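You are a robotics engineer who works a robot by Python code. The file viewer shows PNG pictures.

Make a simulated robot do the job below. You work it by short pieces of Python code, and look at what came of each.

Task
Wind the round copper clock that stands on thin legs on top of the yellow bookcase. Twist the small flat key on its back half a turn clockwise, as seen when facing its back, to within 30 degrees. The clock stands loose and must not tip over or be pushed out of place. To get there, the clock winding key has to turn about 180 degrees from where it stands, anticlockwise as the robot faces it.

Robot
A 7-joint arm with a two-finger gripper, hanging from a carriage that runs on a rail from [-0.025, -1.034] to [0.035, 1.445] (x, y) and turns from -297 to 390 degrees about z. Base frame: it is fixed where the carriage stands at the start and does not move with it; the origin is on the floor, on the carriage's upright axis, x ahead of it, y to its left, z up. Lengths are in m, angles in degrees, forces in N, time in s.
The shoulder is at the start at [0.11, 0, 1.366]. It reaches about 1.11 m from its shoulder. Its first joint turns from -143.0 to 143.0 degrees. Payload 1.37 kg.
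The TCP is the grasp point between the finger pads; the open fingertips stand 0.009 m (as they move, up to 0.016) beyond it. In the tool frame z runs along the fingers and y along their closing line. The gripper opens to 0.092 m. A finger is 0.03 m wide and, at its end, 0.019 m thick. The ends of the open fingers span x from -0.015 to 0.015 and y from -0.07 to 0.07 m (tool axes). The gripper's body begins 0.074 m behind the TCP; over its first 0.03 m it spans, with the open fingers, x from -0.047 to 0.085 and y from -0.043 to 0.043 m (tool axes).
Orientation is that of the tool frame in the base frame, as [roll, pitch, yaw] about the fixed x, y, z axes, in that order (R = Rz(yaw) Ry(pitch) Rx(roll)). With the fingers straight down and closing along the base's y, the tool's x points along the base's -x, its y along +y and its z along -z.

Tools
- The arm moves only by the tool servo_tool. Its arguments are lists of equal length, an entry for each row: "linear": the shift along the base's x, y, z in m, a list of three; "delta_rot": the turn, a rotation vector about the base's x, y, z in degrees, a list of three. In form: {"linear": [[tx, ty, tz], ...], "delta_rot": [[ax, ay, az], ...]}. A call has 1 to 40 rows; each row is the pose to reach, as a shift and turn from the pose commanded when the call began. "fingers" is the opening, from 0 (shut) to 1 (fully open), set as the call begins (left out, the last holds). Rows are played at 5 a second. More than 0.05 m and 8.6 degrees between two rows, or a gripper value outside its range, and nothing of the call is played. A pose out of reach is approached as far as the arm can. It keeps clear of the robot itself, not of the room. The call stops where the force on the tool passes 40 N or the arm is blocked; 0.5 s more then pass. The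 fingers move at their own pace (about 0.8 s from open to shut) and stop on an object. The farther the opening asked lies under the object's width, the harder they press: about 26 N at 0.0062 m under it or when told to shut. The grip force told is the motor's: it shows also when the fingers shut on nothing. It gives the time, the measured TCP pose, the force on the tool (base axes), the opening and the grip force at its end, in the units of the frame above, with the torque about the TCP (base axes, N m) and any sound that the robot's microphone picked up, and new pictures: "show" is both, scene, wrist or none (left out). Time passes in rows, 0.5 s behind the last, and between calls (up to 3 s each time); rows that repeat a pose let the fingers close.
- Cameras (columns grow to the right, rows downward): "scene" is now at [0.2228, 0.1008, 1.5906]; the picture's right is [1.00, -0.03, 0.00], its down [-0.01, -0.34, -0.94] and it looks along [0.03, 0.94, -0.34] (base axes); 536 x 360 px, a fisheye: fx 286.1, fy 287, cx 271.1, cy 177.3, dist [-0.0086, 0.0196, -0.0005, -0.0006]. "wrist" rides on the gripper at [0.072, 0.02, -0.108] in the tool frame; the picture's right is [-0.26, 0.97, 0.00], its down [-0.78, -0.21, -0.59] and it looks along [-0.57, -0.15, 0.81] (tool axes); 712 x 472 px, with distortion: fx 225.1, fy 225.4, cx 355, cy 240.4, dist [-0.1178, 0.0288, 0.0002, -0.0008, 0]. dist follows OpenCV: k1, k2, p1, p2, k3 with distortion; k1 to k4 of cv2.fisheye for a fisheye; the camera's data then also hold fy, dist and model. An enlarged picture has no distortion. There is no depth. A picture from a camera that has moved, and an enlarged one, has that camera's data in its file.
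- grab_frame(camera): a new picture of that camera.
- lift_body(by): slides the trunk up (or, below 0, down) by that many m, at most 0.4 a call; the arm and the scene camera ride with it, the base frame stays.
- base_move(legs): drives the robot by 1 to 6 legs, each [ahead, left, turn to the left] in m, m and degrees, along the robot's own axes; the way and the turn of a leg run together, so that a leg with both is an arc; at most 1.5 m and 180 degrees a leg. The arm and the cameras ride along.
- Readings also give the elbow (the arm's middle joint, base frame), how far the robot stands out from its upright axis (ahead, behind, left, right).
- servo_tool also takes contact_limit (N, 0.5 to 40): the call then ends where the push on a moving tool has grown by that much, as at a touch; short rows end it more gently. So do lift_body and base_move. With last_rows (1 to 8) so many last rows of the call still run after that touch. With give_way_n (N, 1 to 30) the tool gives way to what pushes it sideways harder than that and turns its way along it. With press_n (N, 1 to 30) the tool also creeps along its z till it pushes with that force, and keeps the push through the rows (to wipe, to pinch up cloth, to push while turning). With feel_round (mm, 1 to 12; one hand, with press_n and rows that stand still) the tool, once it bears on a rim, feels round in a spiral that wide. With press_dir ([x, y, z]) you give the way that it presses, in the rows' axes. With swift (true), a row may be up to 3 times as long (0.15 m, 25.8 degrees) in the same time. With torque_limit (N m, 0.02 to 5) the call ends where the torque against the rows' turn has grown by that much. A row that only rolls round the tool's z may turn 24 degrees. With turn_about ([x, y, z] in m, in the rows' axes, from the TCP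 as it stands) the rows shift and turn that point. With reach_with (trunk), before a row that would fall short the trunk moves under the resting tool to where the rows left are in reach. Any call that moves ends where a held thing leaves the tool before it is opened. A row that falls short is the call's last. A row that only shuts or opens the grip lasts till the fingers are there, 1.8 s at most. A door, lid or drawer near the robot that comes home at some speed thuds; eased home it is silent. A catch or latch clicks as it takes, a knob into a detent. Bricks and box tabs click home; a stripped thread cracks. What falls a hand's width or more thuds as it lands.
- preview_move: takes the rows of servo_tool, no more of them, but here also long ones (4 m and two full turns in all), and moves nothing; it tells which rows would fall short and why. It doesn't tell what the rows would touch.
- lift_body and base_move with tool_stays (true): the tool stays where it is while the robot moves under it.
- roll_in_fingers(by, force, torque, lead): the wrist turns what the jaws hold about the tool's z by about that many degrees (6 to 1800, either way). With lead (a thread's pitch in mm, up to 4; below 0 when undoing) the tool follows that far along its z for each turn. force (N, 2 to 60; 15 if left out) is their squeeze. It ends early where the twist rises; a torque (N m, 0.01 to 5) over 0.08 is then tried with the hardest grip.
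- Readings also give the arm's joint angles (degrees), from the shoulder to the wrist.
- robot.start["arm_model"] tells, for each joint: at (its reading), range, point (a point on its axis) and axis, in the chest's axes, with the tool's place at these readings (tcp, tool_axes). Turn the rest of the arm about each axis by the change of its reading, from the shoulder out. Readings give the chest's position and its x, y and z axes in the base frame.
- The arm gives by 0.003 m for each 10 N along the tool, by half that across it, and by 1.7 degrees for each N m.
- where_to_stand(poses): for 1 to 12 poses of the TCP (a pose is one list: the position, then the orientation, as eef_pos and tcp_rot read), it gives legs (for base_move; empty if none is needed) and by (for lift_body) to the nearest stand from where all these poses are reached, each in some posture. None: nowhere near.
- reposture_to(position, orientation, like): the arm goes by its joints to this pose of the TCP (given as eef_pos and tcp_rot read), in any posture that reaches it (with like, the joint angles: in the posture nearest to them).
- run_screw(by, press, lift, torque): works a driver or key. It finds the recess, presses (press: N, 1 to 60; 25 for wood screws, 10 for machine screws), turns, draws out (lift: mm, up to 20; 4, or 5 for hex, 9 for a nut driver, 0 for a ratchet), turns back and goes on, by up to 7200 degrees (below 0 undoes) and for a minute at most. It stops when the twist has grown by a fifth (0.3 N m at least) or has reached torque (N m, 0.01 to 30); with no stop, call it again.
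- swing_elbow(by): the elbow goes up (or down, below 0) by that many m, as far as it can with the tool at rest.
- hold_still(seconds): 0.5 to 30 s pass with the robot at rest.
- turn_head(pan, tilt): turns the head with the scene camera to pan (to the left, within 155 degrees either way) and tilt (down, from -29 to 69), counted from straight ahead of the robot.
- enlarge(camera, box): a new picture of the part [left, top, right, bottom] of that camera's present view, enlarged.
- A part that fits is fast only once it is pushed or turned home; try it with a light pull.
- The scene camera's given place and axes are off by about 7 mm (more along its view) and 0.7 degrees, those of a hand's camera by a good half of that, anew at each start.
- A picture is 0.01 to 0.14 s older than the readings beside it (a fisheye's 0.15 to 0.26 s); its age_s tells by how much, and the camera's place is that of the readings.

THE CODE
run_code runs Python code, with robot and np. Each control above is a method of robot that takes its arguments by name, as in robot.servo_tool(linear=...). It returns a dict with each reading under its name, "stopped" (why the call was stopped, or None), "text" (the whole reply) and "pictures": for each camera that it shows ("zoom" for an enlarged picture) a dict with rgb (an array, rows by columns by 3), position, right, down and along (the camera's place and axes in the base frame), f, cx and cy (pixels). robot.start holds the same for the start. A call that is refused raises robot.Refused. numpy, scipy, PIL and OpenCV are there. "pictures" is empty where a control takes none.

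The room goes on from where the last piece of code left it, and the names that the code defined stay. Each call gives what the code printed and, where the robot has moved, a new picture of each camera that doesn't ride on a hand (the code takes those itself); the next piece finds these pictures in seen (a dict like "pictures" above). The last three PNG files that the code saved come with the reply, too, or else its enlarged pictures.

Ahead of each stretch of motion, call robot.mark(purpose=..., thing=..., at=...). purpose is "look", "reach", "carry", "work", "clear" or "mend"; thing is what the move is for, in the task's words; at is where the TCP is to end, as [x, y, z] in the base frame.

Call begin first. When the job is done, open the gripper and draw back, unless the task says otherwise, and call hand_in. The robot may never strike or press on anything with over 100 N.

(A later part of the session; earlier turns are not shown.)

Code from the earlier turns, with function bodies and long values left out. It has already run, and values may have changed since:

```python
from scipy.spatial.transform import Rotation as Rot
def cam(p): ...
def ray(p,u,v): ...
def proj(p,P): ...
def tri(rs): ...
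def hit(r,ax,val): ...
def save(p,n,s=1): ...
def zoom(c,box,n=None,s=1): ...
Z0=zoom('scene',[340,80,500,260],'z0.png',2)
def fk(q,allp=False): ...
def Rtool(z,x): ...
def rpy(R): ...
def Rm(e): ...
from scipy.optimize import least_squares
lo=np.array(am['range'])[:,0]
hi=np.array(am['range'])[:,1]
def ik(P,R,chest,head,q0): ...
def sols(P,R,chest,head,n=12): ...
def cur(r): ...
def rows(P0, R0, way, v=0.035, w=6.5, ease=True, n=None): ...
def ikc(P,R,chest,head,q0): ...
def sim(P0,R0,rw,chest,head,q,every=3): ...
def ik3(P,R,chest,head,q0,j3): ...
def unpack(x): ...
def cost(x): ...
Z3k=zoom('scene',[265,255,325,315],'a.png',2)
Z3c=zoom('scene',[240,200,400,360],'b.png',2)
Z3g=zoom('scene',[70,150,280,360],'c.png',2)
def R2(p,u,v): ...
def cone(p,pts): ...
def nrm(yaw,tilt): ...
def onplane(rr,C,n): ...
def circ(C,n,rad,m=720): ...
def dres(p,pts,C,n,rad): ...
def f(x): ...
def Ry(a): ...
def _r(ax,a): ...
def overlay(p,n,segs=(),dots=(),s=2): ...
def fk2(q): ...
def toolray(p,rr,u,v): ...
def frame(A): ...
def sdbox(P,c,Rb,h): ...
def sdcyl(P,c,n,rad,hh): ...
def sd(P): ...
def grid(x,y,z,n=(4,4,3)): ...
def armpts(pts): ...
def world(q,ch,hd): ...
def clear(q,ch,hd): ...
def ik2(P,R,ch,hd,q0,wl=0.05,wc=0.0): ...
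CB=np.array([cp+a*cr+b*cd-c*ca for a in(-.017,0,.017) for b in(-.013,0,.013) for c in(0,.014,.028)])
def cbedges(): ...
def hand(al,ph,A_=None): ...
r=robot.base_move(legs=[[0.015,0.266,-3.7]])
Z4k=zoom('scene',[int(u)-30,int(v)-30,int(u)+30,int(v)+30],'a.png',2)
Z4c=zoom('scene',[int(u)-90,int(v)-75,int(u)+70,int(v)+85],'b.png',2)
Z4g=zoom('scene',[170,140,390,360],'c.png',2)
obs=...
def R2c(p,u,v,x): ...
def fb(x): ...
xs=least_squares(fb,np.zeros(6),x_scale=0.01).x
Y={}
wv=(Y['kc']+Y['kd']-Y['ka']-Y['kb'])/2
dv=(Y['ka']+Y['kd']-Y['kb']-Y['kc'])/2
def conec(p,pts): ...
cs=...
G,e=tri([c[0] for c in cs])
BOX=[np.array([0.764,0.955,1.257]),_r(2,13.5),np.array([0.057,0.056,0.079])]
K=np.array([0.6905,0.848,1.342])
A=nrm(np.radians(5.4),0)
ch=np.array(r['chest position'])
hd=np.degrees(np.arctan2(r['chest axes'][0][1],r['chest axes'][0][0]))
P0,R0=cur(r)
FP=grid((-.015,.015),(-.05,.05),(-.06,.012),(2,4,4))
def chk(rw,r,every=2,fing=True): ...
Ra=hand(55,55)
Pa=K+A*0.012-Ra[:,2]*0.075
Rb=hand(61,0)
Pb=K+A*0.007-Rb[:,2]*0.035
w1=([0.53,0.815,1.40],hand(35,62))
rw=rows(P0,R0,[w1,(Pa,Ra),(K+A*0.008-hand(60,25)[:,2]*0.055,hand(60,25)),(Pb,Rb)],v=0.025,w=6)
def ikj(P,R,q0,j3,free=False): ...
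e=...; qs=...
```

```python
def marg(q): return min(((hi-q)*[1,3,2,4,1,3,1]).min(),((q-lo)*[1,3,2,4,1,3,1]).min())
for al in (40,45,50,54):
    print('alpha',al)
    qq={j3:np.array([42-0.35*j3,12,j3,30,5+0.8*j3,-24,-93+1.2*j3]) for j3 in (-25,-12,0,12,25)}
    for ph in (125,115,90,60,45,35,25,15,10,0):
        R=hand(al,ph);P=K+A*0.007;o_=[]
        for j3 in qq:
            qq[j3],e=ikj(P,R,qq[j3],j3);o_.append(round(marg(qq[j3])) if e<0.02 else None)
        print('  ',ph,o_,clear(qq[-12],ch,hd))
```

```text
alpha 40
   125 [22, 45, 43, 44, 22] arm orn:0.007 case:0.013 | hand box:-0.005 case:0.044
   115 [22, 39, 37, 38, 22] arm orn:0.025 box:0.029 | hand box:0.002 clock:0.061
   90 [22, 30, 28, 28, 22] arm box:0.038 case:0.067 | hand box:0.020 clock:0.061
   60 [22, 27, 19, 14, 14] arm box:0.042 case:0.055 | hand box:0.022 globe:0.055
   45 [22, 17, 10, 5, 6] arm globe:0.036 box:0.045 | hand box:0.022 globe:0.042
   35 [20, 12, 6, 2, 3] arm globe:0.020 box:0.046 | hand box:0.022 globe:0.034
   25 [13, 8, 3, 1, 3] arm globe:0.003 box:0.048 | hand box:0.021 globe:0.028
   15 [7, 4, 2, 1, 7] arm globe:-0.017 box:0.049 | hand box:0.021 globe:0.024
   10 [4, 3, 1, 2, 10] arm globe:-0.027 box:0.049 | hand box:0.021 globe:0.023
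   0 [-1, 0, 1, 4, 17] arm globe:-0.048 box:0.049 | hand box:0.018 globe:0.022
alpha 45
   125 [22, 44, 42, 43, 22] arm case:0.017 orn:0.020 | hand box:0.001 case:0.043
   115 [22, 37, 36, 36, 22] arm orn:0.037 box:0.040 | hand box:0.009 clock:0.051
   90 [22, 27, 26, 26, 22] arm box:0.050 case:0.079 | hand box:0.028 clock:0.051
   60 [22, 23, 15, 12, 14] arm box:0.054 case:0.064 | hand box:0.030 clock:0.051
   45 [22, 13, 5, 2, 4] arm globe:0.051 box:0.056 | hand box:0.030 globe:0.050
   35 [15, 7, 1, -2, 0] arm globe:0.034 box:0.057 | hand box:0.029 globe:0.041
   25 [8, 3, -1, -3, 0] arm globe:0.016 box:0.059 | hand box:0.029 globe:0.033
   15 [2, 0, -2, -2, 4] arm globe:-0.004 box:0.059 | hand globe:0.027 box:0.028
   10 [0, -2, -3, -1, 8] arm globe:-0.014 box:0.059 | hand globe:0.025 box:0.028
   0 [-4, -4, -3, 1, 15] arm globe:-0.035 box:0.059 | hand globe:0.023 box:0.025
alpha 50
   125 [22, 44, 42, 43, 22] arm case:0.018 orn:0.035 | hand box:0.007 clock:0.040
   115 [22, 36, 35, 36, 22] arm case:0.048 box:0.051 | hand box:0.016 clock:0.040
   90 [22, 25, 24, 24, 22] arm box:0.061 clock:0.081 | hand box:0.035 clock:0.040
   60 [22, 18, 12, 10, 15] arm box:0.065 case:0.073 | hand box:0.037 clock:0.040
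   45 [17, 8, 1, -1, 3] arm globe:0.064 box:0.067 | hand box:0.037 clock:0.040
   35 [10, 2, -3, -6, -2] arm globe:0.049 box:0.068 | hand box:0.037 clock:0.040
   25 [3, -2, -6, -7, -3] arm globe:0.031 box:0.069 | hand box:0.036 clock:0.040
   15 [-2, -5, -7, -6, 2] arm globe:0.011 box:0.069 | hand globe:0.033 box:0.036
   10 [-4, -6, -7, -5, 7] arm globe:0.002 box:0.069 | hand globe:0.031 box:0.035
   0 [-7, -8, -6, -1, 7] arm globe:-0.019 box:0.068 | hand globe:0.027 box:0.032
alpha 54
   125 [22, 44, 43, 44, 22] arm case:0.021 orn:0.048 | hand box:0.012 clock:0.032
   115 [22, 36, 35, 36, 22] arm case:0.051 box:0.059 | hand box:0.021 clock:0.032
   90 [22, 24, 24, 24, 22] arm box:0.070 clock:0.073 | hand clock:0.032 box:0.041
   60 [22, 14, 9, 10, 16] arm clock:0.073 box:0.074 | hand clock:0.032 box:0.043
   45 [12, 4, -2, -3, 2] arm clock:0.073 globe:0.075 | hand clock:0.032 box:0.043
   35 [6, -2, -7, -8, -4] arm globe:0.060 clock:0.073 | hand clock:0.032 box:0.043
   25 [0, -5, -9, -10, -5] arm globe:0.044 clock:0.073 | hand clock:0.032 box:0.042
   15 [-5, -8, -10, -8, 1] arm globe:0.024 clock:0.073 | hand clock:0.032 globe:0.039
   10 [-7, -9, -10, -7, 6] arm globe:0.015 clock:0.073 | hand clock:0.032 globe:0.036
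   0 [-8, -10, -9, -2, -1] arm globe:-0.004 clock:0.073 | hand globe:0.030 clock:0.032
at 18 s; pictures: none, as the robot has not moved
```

```python
AL=49
Ra=hand(AL,85);Pa=K-Ra[:,2]*0.075
w1=([0.505,0.81,1.37],hand(28,80));w2=([0.565,0.882,1.355],hand(42,84))
rwA=rows(P0,R0,[w1,w2,(Pa,Ra)],v=0.025,w=6)
chk(rwA,r)
def raw(P0,R0,way): return dict(linear=[(np.array(p)-P0).tolist() for p,R in way],delta_rot=[Rot.from_matrix(R@R0.T).as_rotvec(degrees=True).tolist() for p,R in way])
seq=[w1,w2,(Pa,Ra)]+[(K-hand(AL,ph)[:,2]*0.004,hand(AL,ph)) for ph in (85,100,120,100,80,60,45,33,45,60,80,100,115,100,80,60,45,35,25,20,15)]
print(robot.preview_move(**raw(P0,R0,seq))['text'])
```

```text
0 [0.447 0.673 1.391] [ 66.  17. -27.  28. -64. -24. -99.] 0.0 arm clock:0.089 case:0.134 | hand clock:0.079 case:0.216 | fing clock:0.113
2 [0.459 0.712 1.386] [  57.   16.  -24.   31.  -59.  -25. -108.] 0.0 arm clock:0.094 case:0.120 | hand clock:0.072 case:0.206 | fing clock:0.099
4 [0.476 0.756 1.379] [  49.   15.  -21.   34.  -55.  -25. -116.] 0.0 arm clock:0.106 case:0.109 | hand clock:0.071 case:0.193 | fing clock:0.075
6 [0.497 0.796 1.372] [  42.   13.  -19.   36.  -51.  -26. -122.] 0.0 arm case:0.104 clock:0.119 | hand clock:0.082 case:0.178 | fing clock:0.047
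8 [0.521 0.836 1.365] [  36.   13.  -24.   37.  -53.  -24. -132.] 0.09 arm case:0.103 orn:0.128 | hand clock:0.105 case:0.164 | fing clock:0.033
10 [0.552 0.873 1.357] [  33.   12.  -24.   37.  -49.  -25. -130.] 1.35 arm case:0.099 orn:0.130 | hand clock:0.113 box:0.142 | fing clock:0.039
12 [0.59  0.893 1.352] [  31.   12.  -22.   37.  -43.  -26. -127.] 0.46 arm case:0.099 orn:0.133 | hand clock:0.111 box:0.115 | fing clock:0.047
14 [0.63  0.902 1.348] [  32.   12.  -21.   36.  -38.  -25. -123.] 0.0 arm case:0.095 box:0.116 | hand box:0.083 orn:0.100 | fing clock:0.053
15 [0.639 0.902 1.347] [  32.   12.  -21.   35.  -37.  -25. -122.] 0.0 arm case:0.093 box:0.109 | hand box:0.075 orn:0.096 | fing clock:0.054
would fall short: row 9, 10, 11, 12, 13 (row 9: joint 4 at its end (1 is at the shoulder); short by 0.004 m and 1.0 degrees; another posture of the arm reaches the last pose; with reach_with the robot looks for a place from which the rows are in reach)
would fall short: row 2, 3 (row 2: joint 4 at its end (1 is at the shoulder); short by 0.063 m and 10.0 degrees; another posture of the arm reaches the last pose; with reach_with the robot looks for a place from which the rows are in reach)
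at 18 s; pictures: scene
```

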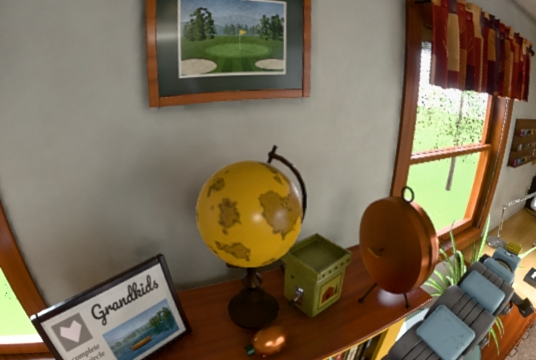

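```python
w1=([0.51,0.81,1.36],hand(14,80));w2=([0.57,0.878,1.348],hand(26,88))
rwA=rows(P0,R0,[w1,w2,(Pa,Ra)],v=0.025,w=6)
chk(rwA,r,1)
```

```text
0 [0.447 0.673 1.391] [ 66.  17. -26.  28. -65. -24. -98.] 0.0 arm clock:0.087 case:0.133 | hand clock:0.077 case:0.215 | fing clock:0.112
1 [0.452 0.689 1.387] [  61.   17.  -24.   29.  -64.  -24. -100.] 0.0 arm clock:0.084 case:0.123 | hand clock:0.071 case:0.208 | fing clock:0.104
2 [0.459 0.711 1.381] [  56.   16.  -23.   30.  -64.  -24. -102.] 0.0 arm clock:0.082 case:0.111 | hand clock:0.064 case:0.198 | fing clock:0.094
3 [0.468 0.732 1.377] [  51.   15.  -22.   31.  -65.  -23. -104.] 0.0 arm clock:0.084 case:0.102 | hand clock:0.058 case:0.188 | fing clock:0.084
4 [0.478 0.753 1.372] [  47.   14.  -21.   32.  -66.  -23. -105.] 0.0 arm clock:0.086 case:0.094 | hand clock:0.055 case:0.178 | fing clock:0.072
5 [0.488 0.773 1.368] [  43.   14.  -20.   32.  -67.  -22. -105.] 0.0 arm case:0.088 clock:0.090 | hand clock:0.056 case:0.168 | fing clock:0.060
6 [0.499 0.792 1.364] [  40.   13.  -19.   33.  -69.  -22. -106.] 0.0 arm case:0.085 clock:0.096 | hand clock:0.059 case:0.158 | fing clock:0.045
7 [0.511 0.811 1.36 ] [  36.   13.  -19.   33.  -70.  -21. -105.] 0.0 arm case:0.083 clock:0.105 | hand clock:0.070 case:0.149 | fing clock:0.033
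8 [0.524 0.831 1.356] [  33.   12.  -19.   33.  -69.  -21. -106.] 0.0 arm case:0.083 orn:0.117 | hand clock:0.087 case:0.143 | fing clock:0.025
9 [0.539 0.851 1.352] [  30.   12.  -20.   34.  -68.  -21. -105.] 0.0 arm case:0.085 orn:0.118 | hand clock:0.105 orn:0.132 | fing clock:0.023
10 [0.556 0.868 1.349] [  28.   11.  -20.   34.  -67.  -20. -105.] 0.0 arm case:0.086 orn:0.119 | hand clock:0.117 orn:0.118 | fing clock:0.033
11 [0.572 0.879 1.348] [  27.   11.  -20.   34.  -64.  -20. -105.] 0.0 arm case:0.088 orn:0.117 | hand orn:0.109 box:0.112 | fing clock:0.037
12 [0.588 0.888 1.348] [  27.   11.  -20.   35.  -57.  -21. -110.] 0.0 arm case:0.090 orn:0.116 | hand box:0.102 orn:0.105 | fing clock:0.043
13 [0.604 0.895 1.347] [  28.   11.  -19.   35.  -50.  -23. -114.] 0.0 arm case:0.092 orn:0.114 | hand box:0.093 orn:0.102 | fing clock:0.051
14 [0.621 0.9   1.347] [  29.   11.  -19.   36.  -43.  -24. -117.] 0.0 arm case:0.093 orn:0.113 | hand box:0.084 orn:0.098 | fing clock:0.051
15 [0.633 0.902 1.347] [  31.   11.  -19.   35.  -38.  -25. -119.] 0.0 arm case:0.094 box:0.111 | hand box:0.078 orn:0.097 | fing clock:0.053
16 [0.639 0.902 1.347] [  32.   11.  -19.   35.  -36.  -26. -119.] 0.0 arm case:0.095 box:0.109 | hand box:0.075 orn:0.096 | fing clock:0.054
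every row is in reach
at 18 s; pictures: scene
```

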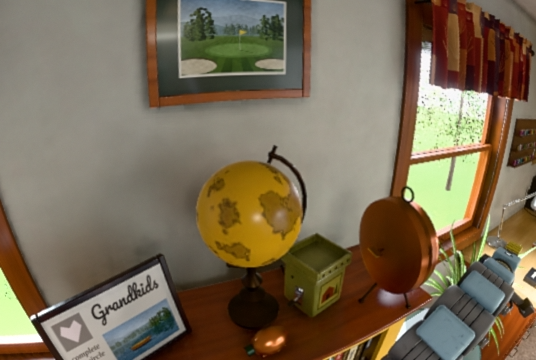

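```python
w1=([0.498,0.812,1.36],hand(10,80));w2=([0.57,0.884,1.348],hand(23,88))
rwA=rows(P0,R0,[w1,w2],v=0.025,w=6)
t=robot.preview_move(**rwA)['text'];print(t)
if t.startswith('every'):
    robot.mark(purpose='reach',thing='clock winding key',at=K.tolist())
    r=robot.servo_tool(**rwA,fingers=0.25,show='wrist');print(r['text'])
    r5=r;W5=robot.grab_frame(camera='wrist')['pictures']['wrist'];overlay(W5,'w.png',dots=[Y[k] for k in('ka','kb','kc','kd','footB','footL','ring','tFR','dot5')])
```

```text
every row is in reach
t: 21.5
eef_pos: [0.5692, 0.8846, 1.3486]
tcp_rot: [-90.7, -1.9, -162.4]
force: [0.3, -0.5, -0.3]
moment: [-0.03, -0.01, -0.03]
opening: 0.0237
grip_force: 2.9
joint angles: [28.4, 11.5, -28.1, 33.4, -78.5, -16.1, -103.2]
elbow: [0.4707, 1.2971, 1.2046]
joints allow a turn about the tool's z of: [270.0, -130.0]
trunk travel left (down, up): [-0.567, 0.014]
robot x, y, heading: [0.0318, 1.3077, 0.1]
stands out: [0.558, 0.14, 0.114, 0.444]
chest position: [0.0311, 1.3067, 1.4096]
chest axes: [[1.0, 0.0011, -0.0001], [-0.0011, 1.0, -0.0002], [0.0001, 0.0002, 1.0]]
head pan, tilt: [-25.0, 22.0]
at 21 s; pictures: scene, w.png
```

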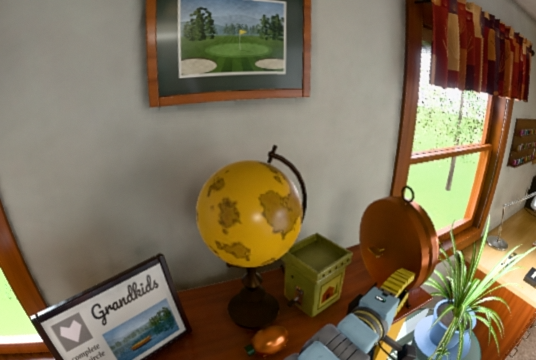

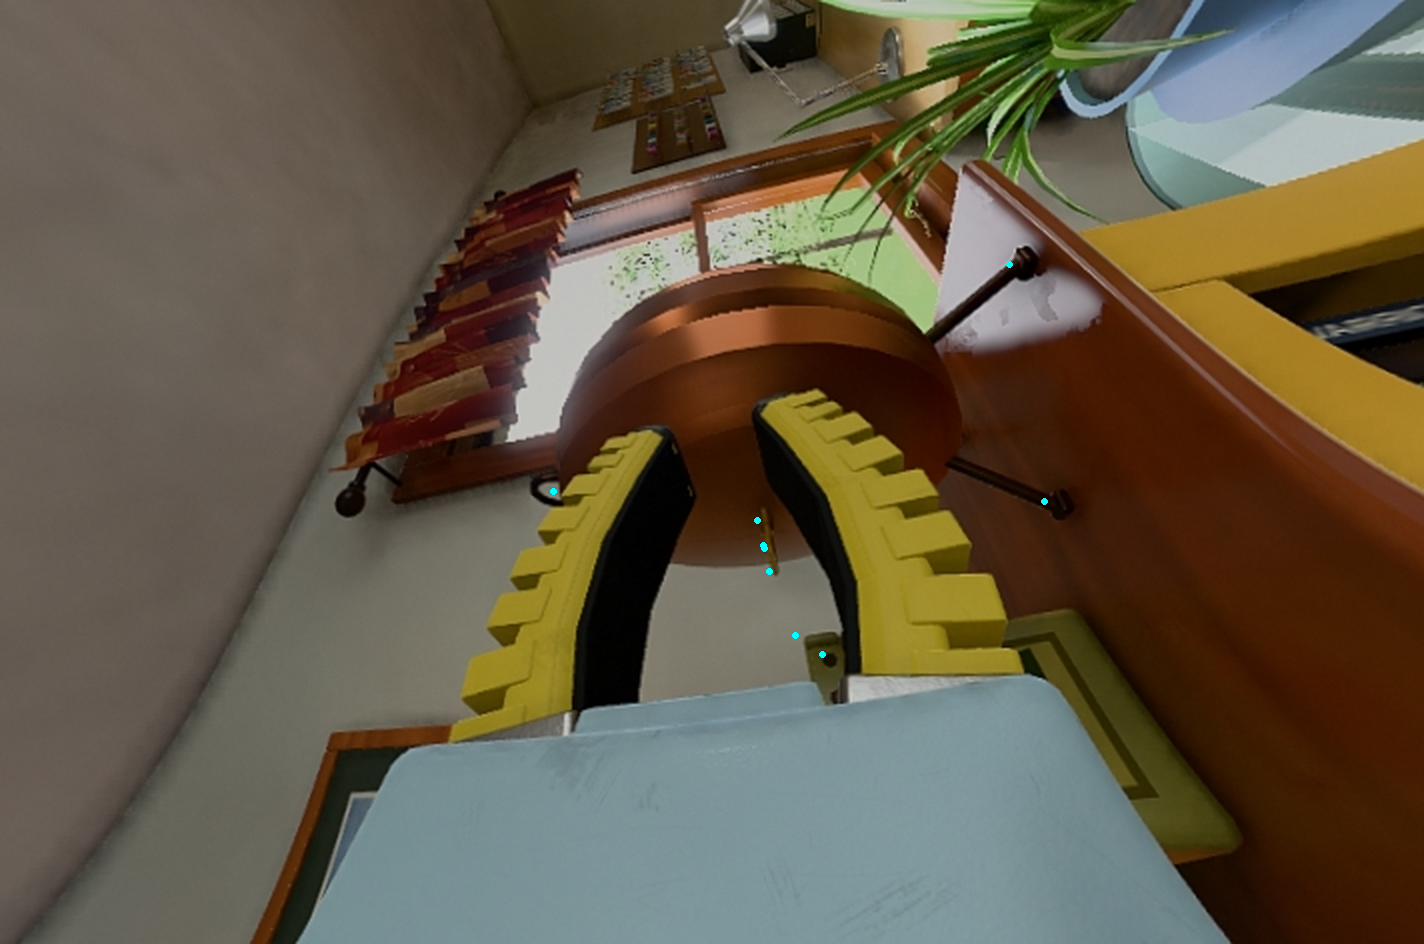

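```python
def zat(c,full,P,hw,hh=None,n=None):
    u,v=proj(full,P)[0];hh=hh or hw;u,v=int(u),int(v)
    return zoom(c,[u-hw,v-hh,u+hw,v+hh],n,2)
W5k=zoom('wrist',[320,190,470,340],'a.png',2)
W5f=zoom('wrist',[400,70,600,270],'b.png',2)
S5=robot.grab_frame(camera='scene')['pictures']['scene']
Z5h=zat('scene',S5,cur(r)[0]-cur(r)[1][:,2]*0.05,40,n='c.png')
```

```text
at 21 s; pictures: a.png, b.png, c.png
```

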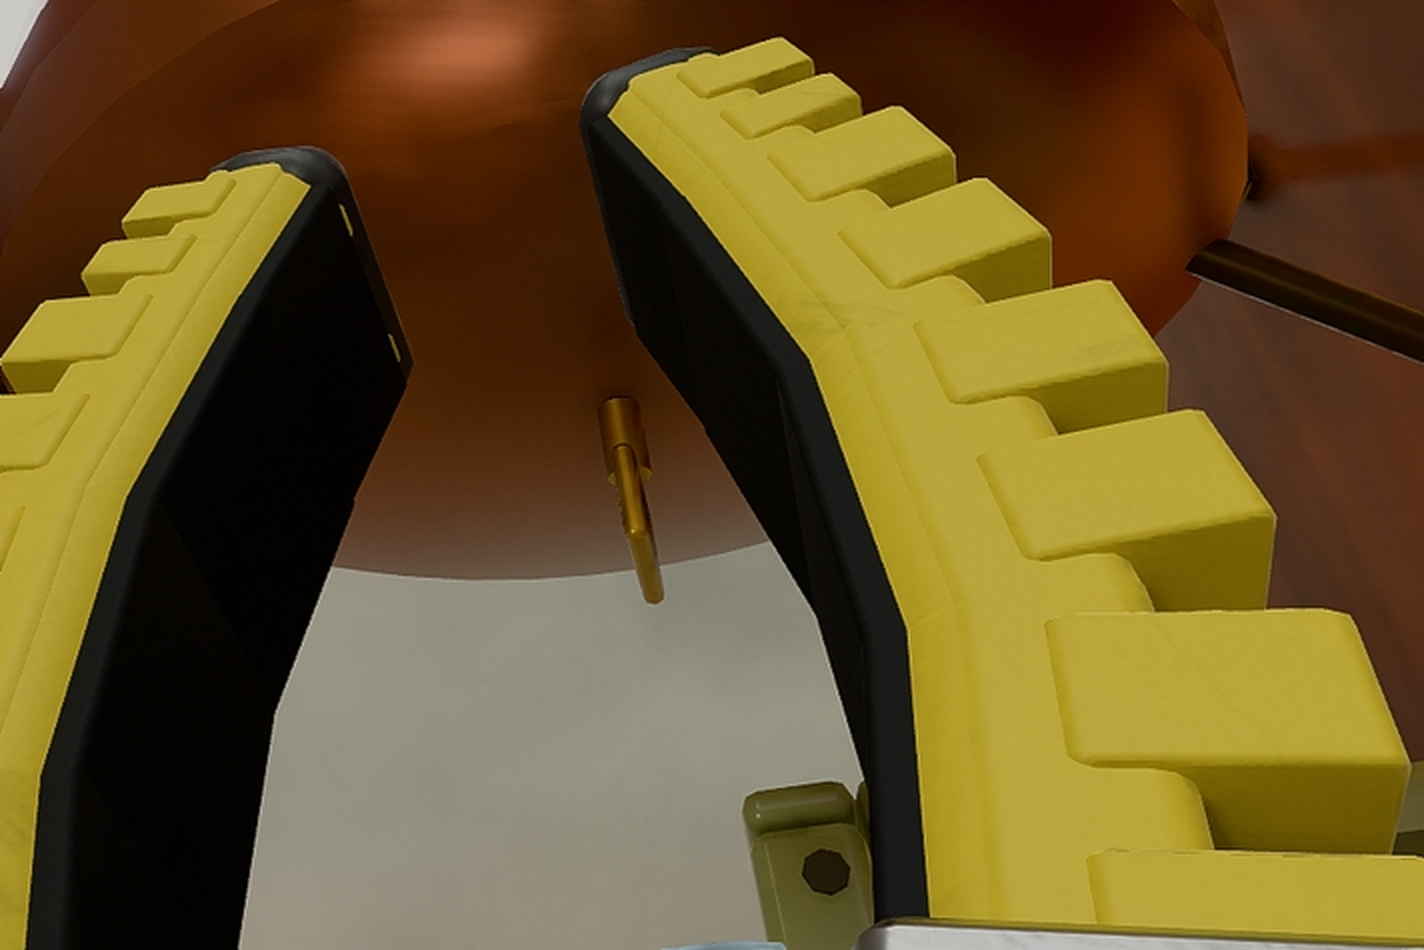

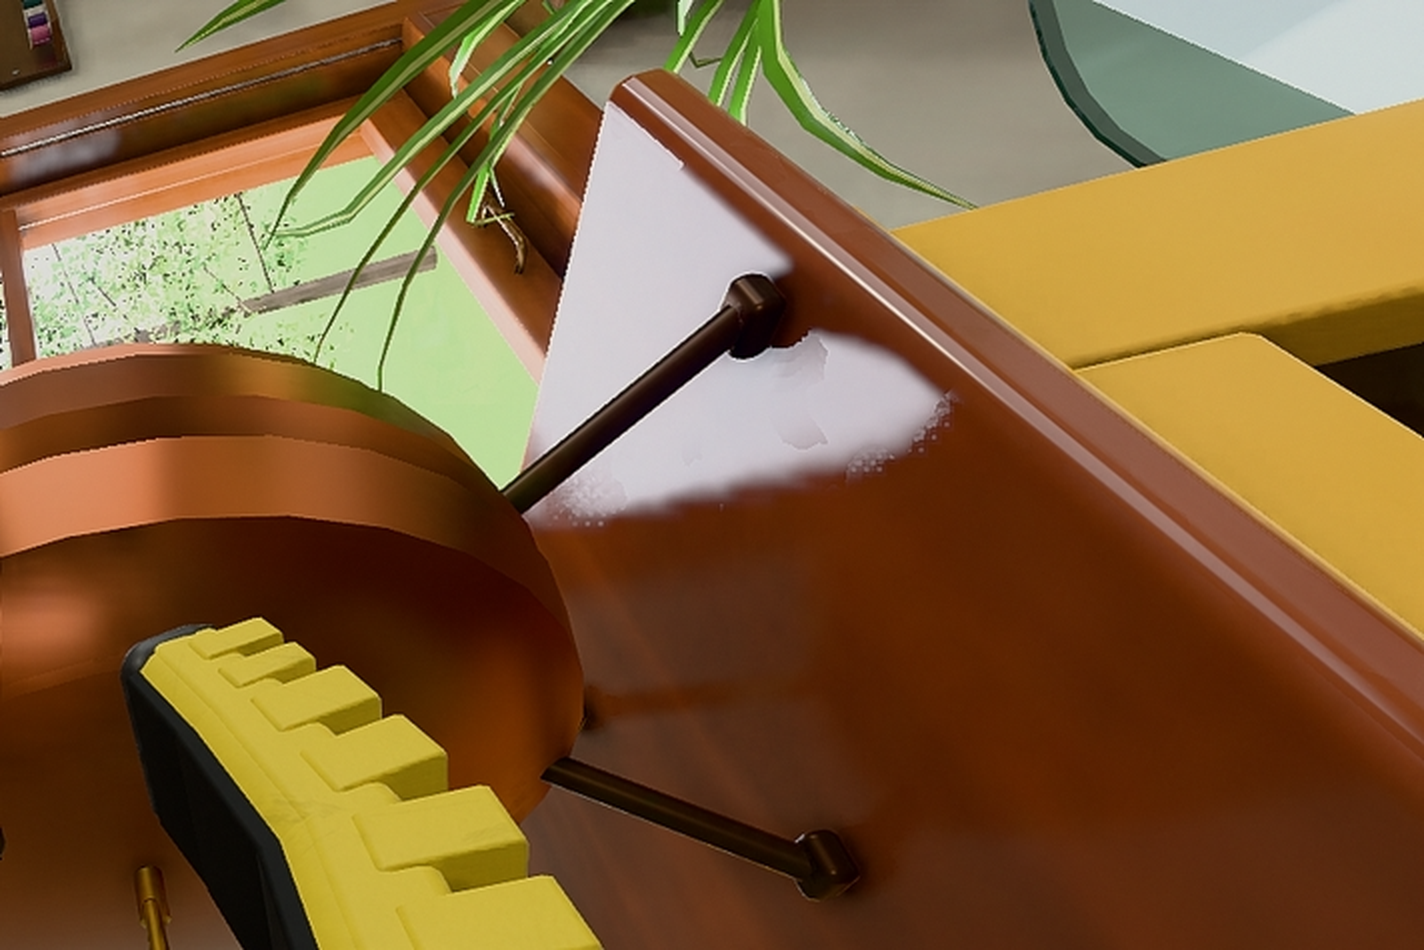

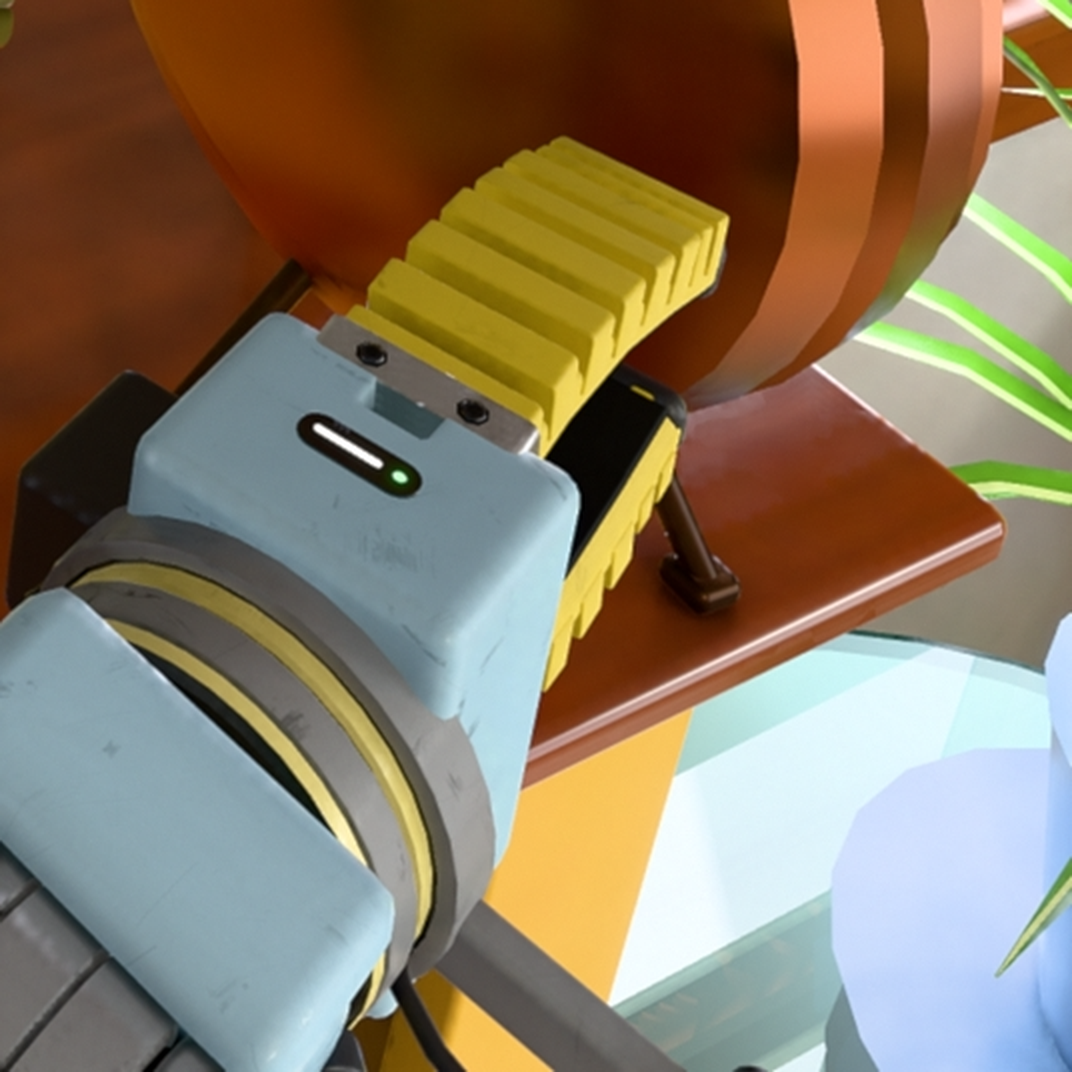

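```python
WR=set()
def isw(p): return p['rgb'].shape[1]>600
def RC(p,u,v,x=None):
    x=xx if x is None else x
    return R2c(p,u,v,x[6:12] if isw(p) else x[:6])
def TR(p,rr,u,v,x=None):
    P,R=cur(rr);o,d=RC(p,u,v,x);return R.T@(o-P),R.T@d
ob2={k:list(v) for k,v in obs.items()}
for k in ('corner','tFR','tFL','tBR'): ob2.pop(k)
ob2['footL']+=[(W5f,755,313),(Z5h,700,584)];ob2['footB']+=[(W5f,826,865)]
ob2['dot5']+=[(W5k,826,871)];ob2['ka']+=[(W5k,654,603)];ob2['kc']+=[(W5k,622,443)];ob2['kd']+=[(W5k,640,530)];ob2['stem0']+=[(W5k,618,403)]
sym=[(W5k,r5,(128,497),(808,360),0.015),(W5k,r5,(43,775),(905,630),0.015),(W5k,r5,(311,186),(607,117),0.015),(W5k,r5,(409,378),(635,328),-0.0145),(W5k,r5,(276,710),(815,610),-0.0145)]
Mi=np.array([1,-1,1.])
def symP(e,x):
    p,rr,a,b,_=e;o1,d1=TR(p,rr,*a,x);rs=[(o1*Mi,d1*Mi),TR(p,rr,*b,x)];return rs
hobs=[(Z5h,r5,(422,382))]
def fb2(x,show=False):
    res=[x[:3]/0.005,x[3:6]/np.radians(0.5),x[6:9]/0.003,x[9:12]/np.radians(0.3)]
    for k,ob in ob2.items():
        rs=[RC(*a,x) for a in ob];P,e=tri(rs)
        if show: print(k,P,e);Y[k]=P
        for o_,d in rs: res.append(np.cross(P-o_,d)/0.001)
    for i,e in enumerate(sym):
        rs=symP(e,x);P,er=tri(rs)
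        for o_,d in rs: res.append(np.cross(P-o_,d)/0.0003)
        res.append([(P[0]-e[4])/0.002])
        if i==2:
            o_,d=TR(Z5h,r5,668,417,x);res.append(np.cross(P-o_,d)/0.001);er=er+[np.linalg.norm(np.cross(P-o_,d))]
        if show: print('sym',P,er)
    for p,rr,a in hobs:
        h=hit(TR(p,rr,*a,x),1,-0.041);res.append([h[0]/0.001])
        if show: print('screws',h)
    return np.concatenate(res)
xx=least_squares(fb2,np.r_[xs,np.zeros(6)],x_scale=0.01).x;print(xx[:3],np.degrees(xx[3:6]),xx[6:9],np.degrees(xx[9:]))
_=fb2(xx,True);print('centre',(Y['ka']+Y['kb']+Y['kc']+Y['kd'])/4)
```

```text
[-0.0002  0.0036 -0.0057] [ 0.3327 -0.5023 -0.449 ] [-0.0032 -0.0001  0.0022] [-0.0391 -0.1114 -0.1524]
footL [0.6056 0.7614 1.1848] [0.0001, 0.0003, 0.0005, 0.0003, 0.0002]
footB [0.6903 0.8552 1.1858] [0.0003, 0.0008, 0.001, 0.0009]
ring [0.6836 0.7858 1.4722] [0.0002, 0.0004, 0.0004]
gtip [0.785  1.0549 1.5785] [0.0006, 0.0006, 0.0001]
gjoint [0.7843 1.0622 1.5624] [0.0003, 0.0003, 0.0005]
ka [0.7074 0.8577 1.3421] [0.0001, 0.0004, 0.0003]
kb [0.7068 0.8403 1.3411] [0.0004, 0.0004]
kc [0.6711 0.8442 1.3418] [0.0001, 0.0001, 0.0002]
kd [0.6727 0.8604 1.3414] [0.0, 0.0003, 0.0004]
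stem1 [0.6888 0.8405 1.3416] [0.0004, 0.0003]
stem0 [0.6871 0.8262 1.3416] [0.0002, 0.0002, 0.0003]
dot1 [0.6967 0.9842 1.3213] [0.0002, 0.0002]
dot5 [0.7149 0.9067 1.3218] [0.0001, 0.0003, 0.0003]
sym [ 0.0135  0.0237 -0.0369] [0.0001, 0.0001]
sym [ 0.0138  0.0239 -0.0598] [0.0001, 0.0001]
sym [0.0128 0.014  0.0028] [0.0002, 0.0002, np.float64(0.0003755560177726206)]
sym [-0.0128  0.012   0.0049] [0.0003, 0.0003]
sym [-0.0115  0.0217 -0.0364] [0.0003, 0.0003]
screws [-0.0006 -0.041  -0.0846]
centre [0.6895 0.8507 1.3416]
at 21 s; pictures: none, as the robot has not moved
```

```python
K=np.array([0.6895,0.8507,1.3416]);Cb=K-A*0.034
BOX[0]=np.array([0.763,0.957,1.257])
HP=np.vstack([grid((-.03,.03),(-.043,.043),(-.153,-.074),(4,5,4)),grid((-.05,-.03),(-.024,.024),(-.135,-.085),(2,3,3)),CB])
P0,R0=cur(r)
Ra=hand(AL,88);Pa=K-Ra[:,2]*0.034
rw=rows(P0,R0,[([0.625,0.893,1.345],hand(38,88)),(Pa,Ra)],v=0.018,w=4)
chk(rw,r)
robot.mark(purpose='reach',thing='clock winding key',at=K.tolist())
r=robot.servo_tool(**rw);print(r['text'],Pa,rpy(Ra))
r6=r;W6=robot.grab_frame(camera='wrist')['pictures']['wrist']
W6k=zoom('wrist',[300,180,450,280],'a.png',2)
W6f=zoom('wrist',[200,40,680,360],'b.png',2)
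Z6k=zat('scene',S5,K,30,n='c.png')
```

```text
0 [0.574 0.887 1.348] [  27.   11.  -25.   34.  -74.  -18. -104.] 0.0 arm case:0.086 orn:0.109 | hand box:0.103 orn:0.112 | fing clock:0.041
2 [0.597 0.892 1.347] [  27.   11.  -23.   34.  -63.  -19. -107.] 0.0 arm case:0.086 orn:0.103 | hand box:0.089 orn:0.106 | fing clock:0.045
4 [0.624 0.893 1.345] [  30.   11.  -21.   34.  -51.  -21. -111.] 0.0 arm case:0.088 orn:0.098 | hand box:0.074 orn:0.100 | fing clock:0.042
6 [0.652 0.884 1.343] [  35.   11.  -21.   33.  -39.  -22. -114.] 0.0 arm box:0.086 case:0.090 | hand box:0.061 clock:0.091 | fing clock:0.035
8 [0.666 0.875 1.342] [  39.   12.  -20.   33.  -31.  -23. -114.] 0.0 arm box:0.080 case:0.092 | hand box:0.056 clock:0.069 | fing clock:0.027
every row is in reach
t: 23.5
eef_pos: [0.6671, 0.8753, 1.3432]
tcp_rot: [-91.5, -1.2, -136.6]
force: [-0.3, -1.1, -0.1]
moment: [-0.01, -0.04, 0.02]
opening: 0.0237
grip_force: 2.5
joint angles: [41.3, 11.5, -27.9, 32.0, -37.6, -20.5, -123.4]
elbow: [0.4655, 1.2296, 1.2001]
joints allow a turn about the tool's z of: [300.0, -130.0]
trunk travel left (down, up): [-0.567, 0.014]
robot x, y, heading: [0.0318, 1.3077, 0.1]
stands out: [0.658, 0.14, 0.109, 0.455]
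chest position: [0.0311, 1.305, 1.4099]
chest axes: [[1.0, 0.0012, 0.0], [-0.0012, 1.0, -0.0001], [0.0, 0.0001, 1.0]]
head pan, tilt: [-25.0, 22.0] [0.6661 0.8753 1.3425] [ -91.5097   -1.312  -136.3827]
at 24 s; pictures: scene, a.png, b.png, c.png
```

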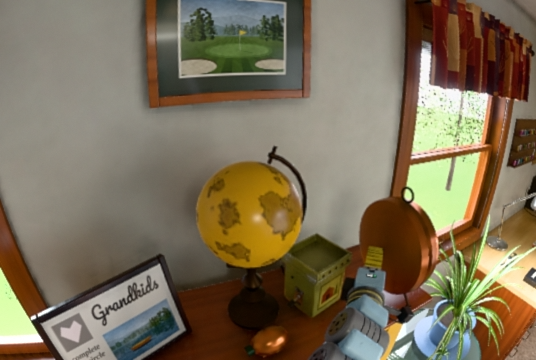

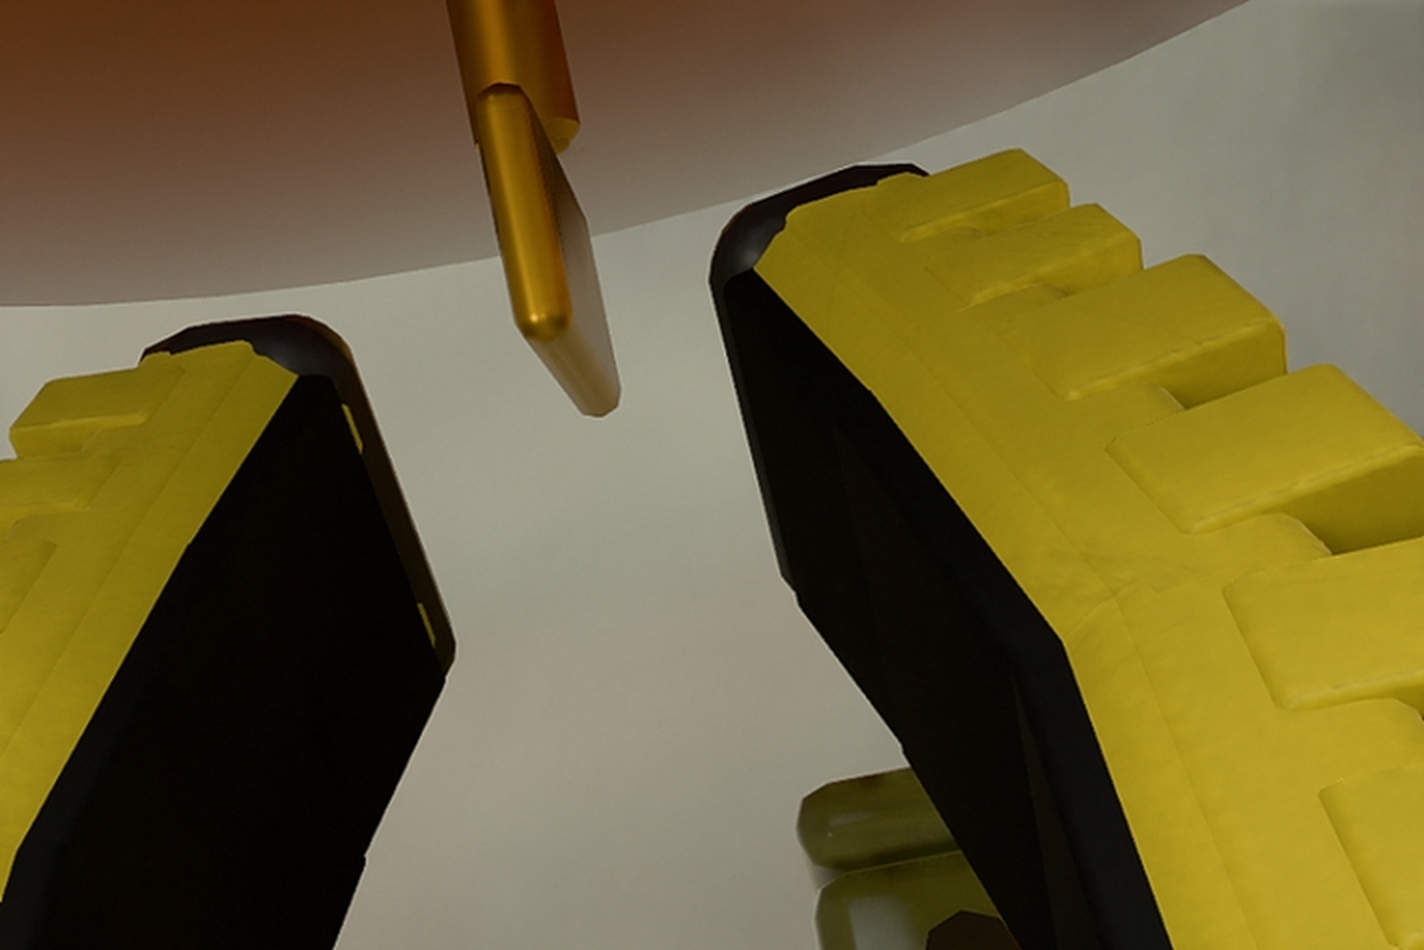

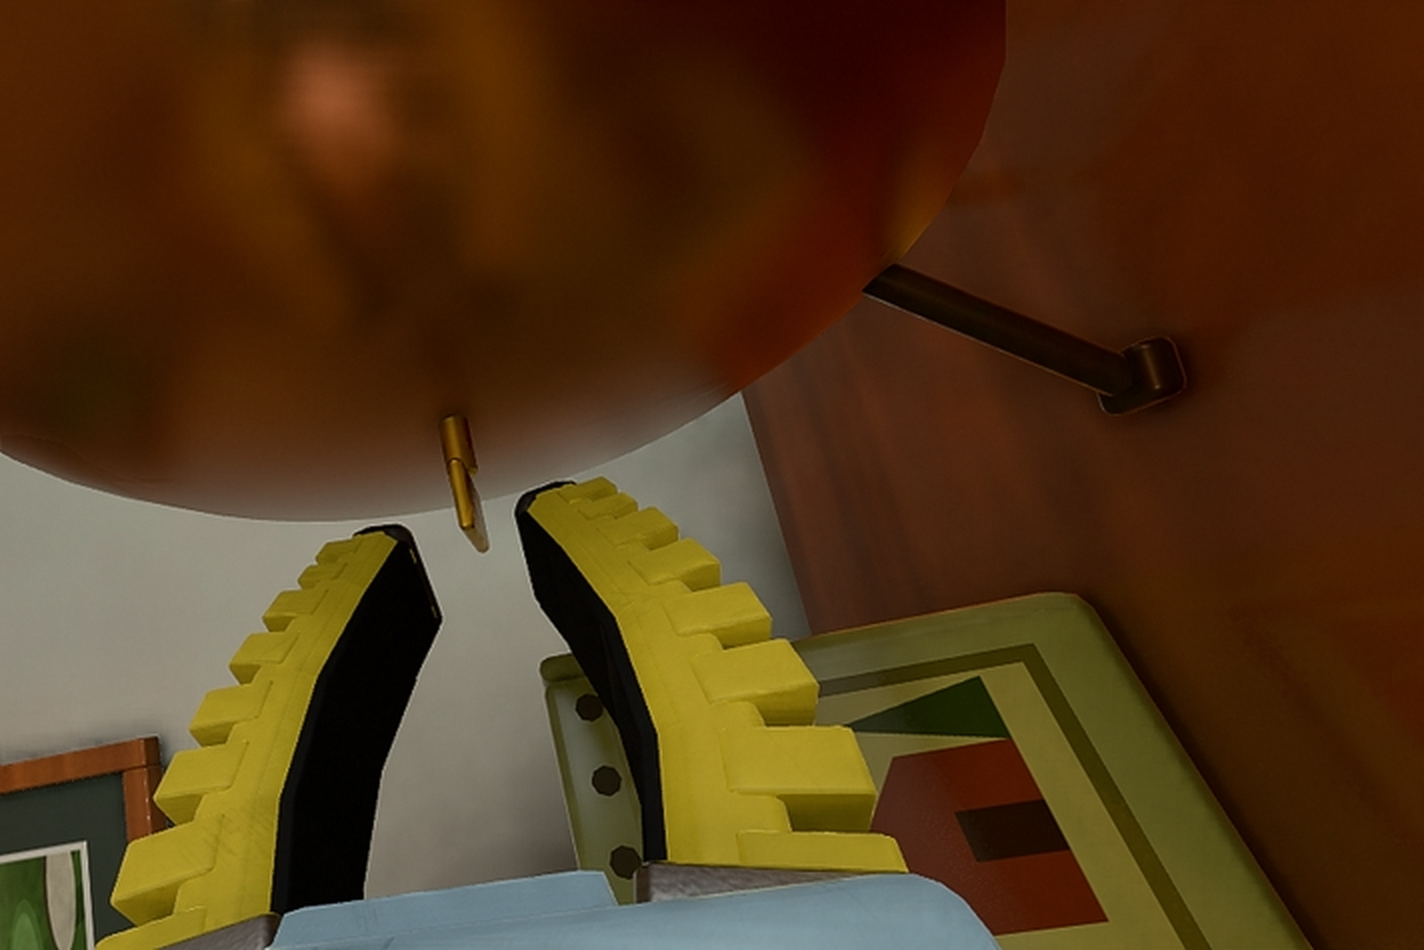

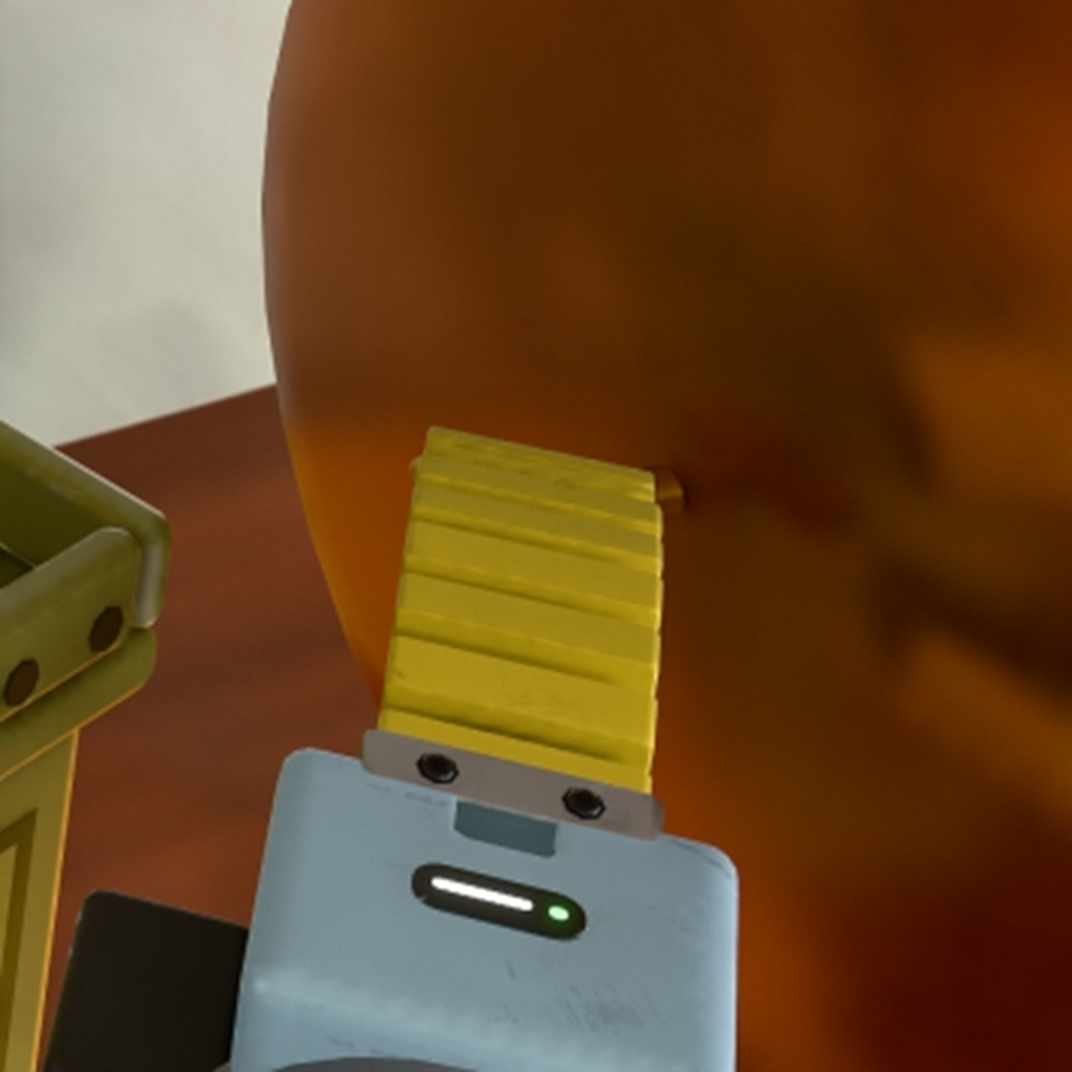

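```python
ob2['ka']+=[(W6k,600,417)];ob2['kc']+=[(W6k,499,84)];ob2['kd']+=[(W6k,546,338)];ob2['stem0']+=[(W6f,452,419)];ob2['footB']+=[(W6f,1145,374)];ob2['dot5']+=[(W6f,589,708)]
hobs.append((Z6k,r6,(510,785)))
xx=least_squares(fb2,xx,x_scale=0.01).x;print(xx[:3],np.degrees(xx[3:6]),xx[6:9],np.degrees(xx[9:]))
_=fb2(xx,True);print('centre',(Y['ka']+Y['kb']+Y['kc']+Y['kd'])/4,(Y['ka']+Y['kc'])/2)
for k,a in dict(ka=(600,417),kc=(499,84),kd=(546,338)).items(): print(k,hit(RC(W6k,*a),0,Y[k][0]))
print('stem0',hit(RC(W6f,452,419),0,Y['stem0'][0]))
fR=hit(RC(Z0,564,847),2,Y['footL'][2]);d=fR-Y['footL'];print(fR,np.degrees(np.arctan2(-d[1],d[0])));d=Y['footB']-(fR+Y['footL'])/2;print(np.degrees(np.arctan2(d[0],d[1])))
```

```text
[ 0.002   0.0033 -0.0053] [ 0.3499 -0.567  -0.4373] [-0.003  -0.0015  0.0038] [-0.089  -0.2079 -0.1262]
footL [0.6056 0.7604 1.1859] [0.0003, 0.0003, 0.0003, 0.0003, 0.0003]
footB [0.6899 0.854  1.1868] [0.0008, 0.0007, 0.0009, 0.0008, 0.0006]
ring [0.6834 0.7843 1.4726] [0.0003, 0.0002, 0.0004]
gtip [0.7847 1.0532 1.5788] [0.0007, 0.0007, 0.0001]
gjoint [0.784  1.0605 1.5627] [0.0002, 0.0004, 0.0005]
ka [0.7074 0.8562 1.3424] [0.0003, 0.0003, 0.0002, 0.0003]
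kb [0.707  0.8385 1.3412] [0.0004, 0.0004]
kc [0.6712 0.8425 1.342 ] [0.0001, 0.0002, 0.0002, 0.0001]
kd [0.6723 0.8592 1.342 ] [0.0003, 0.0003, 0.0005, 0.0007]
stem1 [0.6891 0.8387 1.3417] [0.0004, 0.0003]
stem0 [0.687  0.8246 1.3421] [0.0002, 0.0003, 0.0002, 0.0003]
dot1 [0.6967 0.9825 1.3215] [0.0002, 0.0002]
dot5 [0.7148 0.905  1.3223] [0.0001, 0.0005, 0.0002, 0.0003]
sym [ 0.0135  0.0238 -0.0347] [0.0001, 0.0001]
sym [ 0.0138  0.024  -0.0576] [0.0001, 0.0001]
sym [0.013  0.014  0.0047] [0.0002, 0.0002, np.float64(0.0005591567880866216)]
sym [-0.0124  0.012   0.0065] [0.0003, 0.0003]
sym [-0.0113  0.0216 -0.0344] [0.0003, 0.0003]
screws [-0.0001 -0.041  -0.0826]
screws [-0.0014 -0.041  -0.0864]
centre [0.6895 0.8491 1.3419] [0.6893 0.8494 1.3422]
ka [0.7074 0.8565 1.3424]
kc [0.6712 0.8425 1.3421]
kd [0.6723 0.8599 1.3423]
stem0 [0.687  0.8244 1.3423]
[0.7577 0.7481 1.1859] 4.614473255099597
4.725785684356298
at 24 s; pictures: none, as the robot has not moved
```

```python
K=np.array([0.6895,0.8496,1.3422]);A=nrm(np.radians(5.0),0);Cb=K-A*0.034
P0,R0=cur(r)
Rg=hand(AL,89);Pg=K-Rg[:,2]*0.0045
rw=rows(P0,R0,[(Pg,Rg)],v=0.009,w=4)
robot.mark(purpose='reach',thing='clock winding key',at=Pg.tolist())
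r=robot.servo_tool(**rw,fingers=0.15);print(r['text'],Pg,rpy(Rg))
def PC(p,P):
    x=xx[6:] if isw(p) else xx[:6];B=np.stack([p['right'],p['down'],p['along']],1);B2=B@Rot.from_rotvec(x[3:]).as_matrix()
    q=dict(p);q.update(position=p['position']+B@x[:3],right=B2[:,0],down=B2[:,1],along=B2[:,2]);return q
def keypoly(th,K_=None):
    k=K if K_ is None else K_;U,Wv=frame(A);w=np.cos(np.radians(th))*Wv+np.sin(np.radians(th))*U
    return [[k+a*0.0177*w+b*0.0083*A for a,b in((1,1),(1,-1),(-1,-1),(-1,1),(1,1))],[k-0.0083*A,k-0.025*A]]
def look(th):
    a=zoom('wrist',[290,165,440,265]);overlay(PC(a,0),'a.png',keypoly(th))
    b=zoom('wrist',[200,40,680,360]);overlay(PC(b,0),'b.png',keypoly(th),[Y['footB'],Y['dot5'],Y['footL']])
    c=zoom('scene',[283,176,443,336]);overlay(PC(c,0),'c.png',keypoly(th),[Y['footB'],Y['dot5'],Y['footL'],Y['ring']])
    return a,b,c
V7=look(90);r7=r
```

```text
t: 25.2
eef_pos: [0.687, 0.8513, 1.3415]
tcp_rot: [-91.1, -1.2, -136.0]
force: [-0.2, 0.2, -0.1]
moment: [-0.01, 0.03, -0.02]
opening: 0.0153
grip_force: 3.2
joint angles: [48.1, 11.8, -29.4, 29.6, -35.9, -19.0, -121.7]
elbow: [0.466, 1.2044, 1.199]
joints allow a turn about the tool's z of: [300.0, -130.0]
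trunk travel left (down, up): [-0.567, 0.014]
robot x, y, heading: [0.0318, 1.3077, 0.1]
stands out: [0.677, 0.14, 0.109, 0.477]
chest position: [0.0314, 1.3061, 1.4099]
chest axes: [[1.0, 0.0012, 0.0], [-0.0012, 1.0, 0.0], [0.0, 0.0, 1.0]]
head pan, tilt: [-25.0, 22.0] [0.6864 0.8528 1.3423] [ -90.7547   -0.656  -135.9957]
at 25 s; pictures: scene, a.png, b.png, c.png
```

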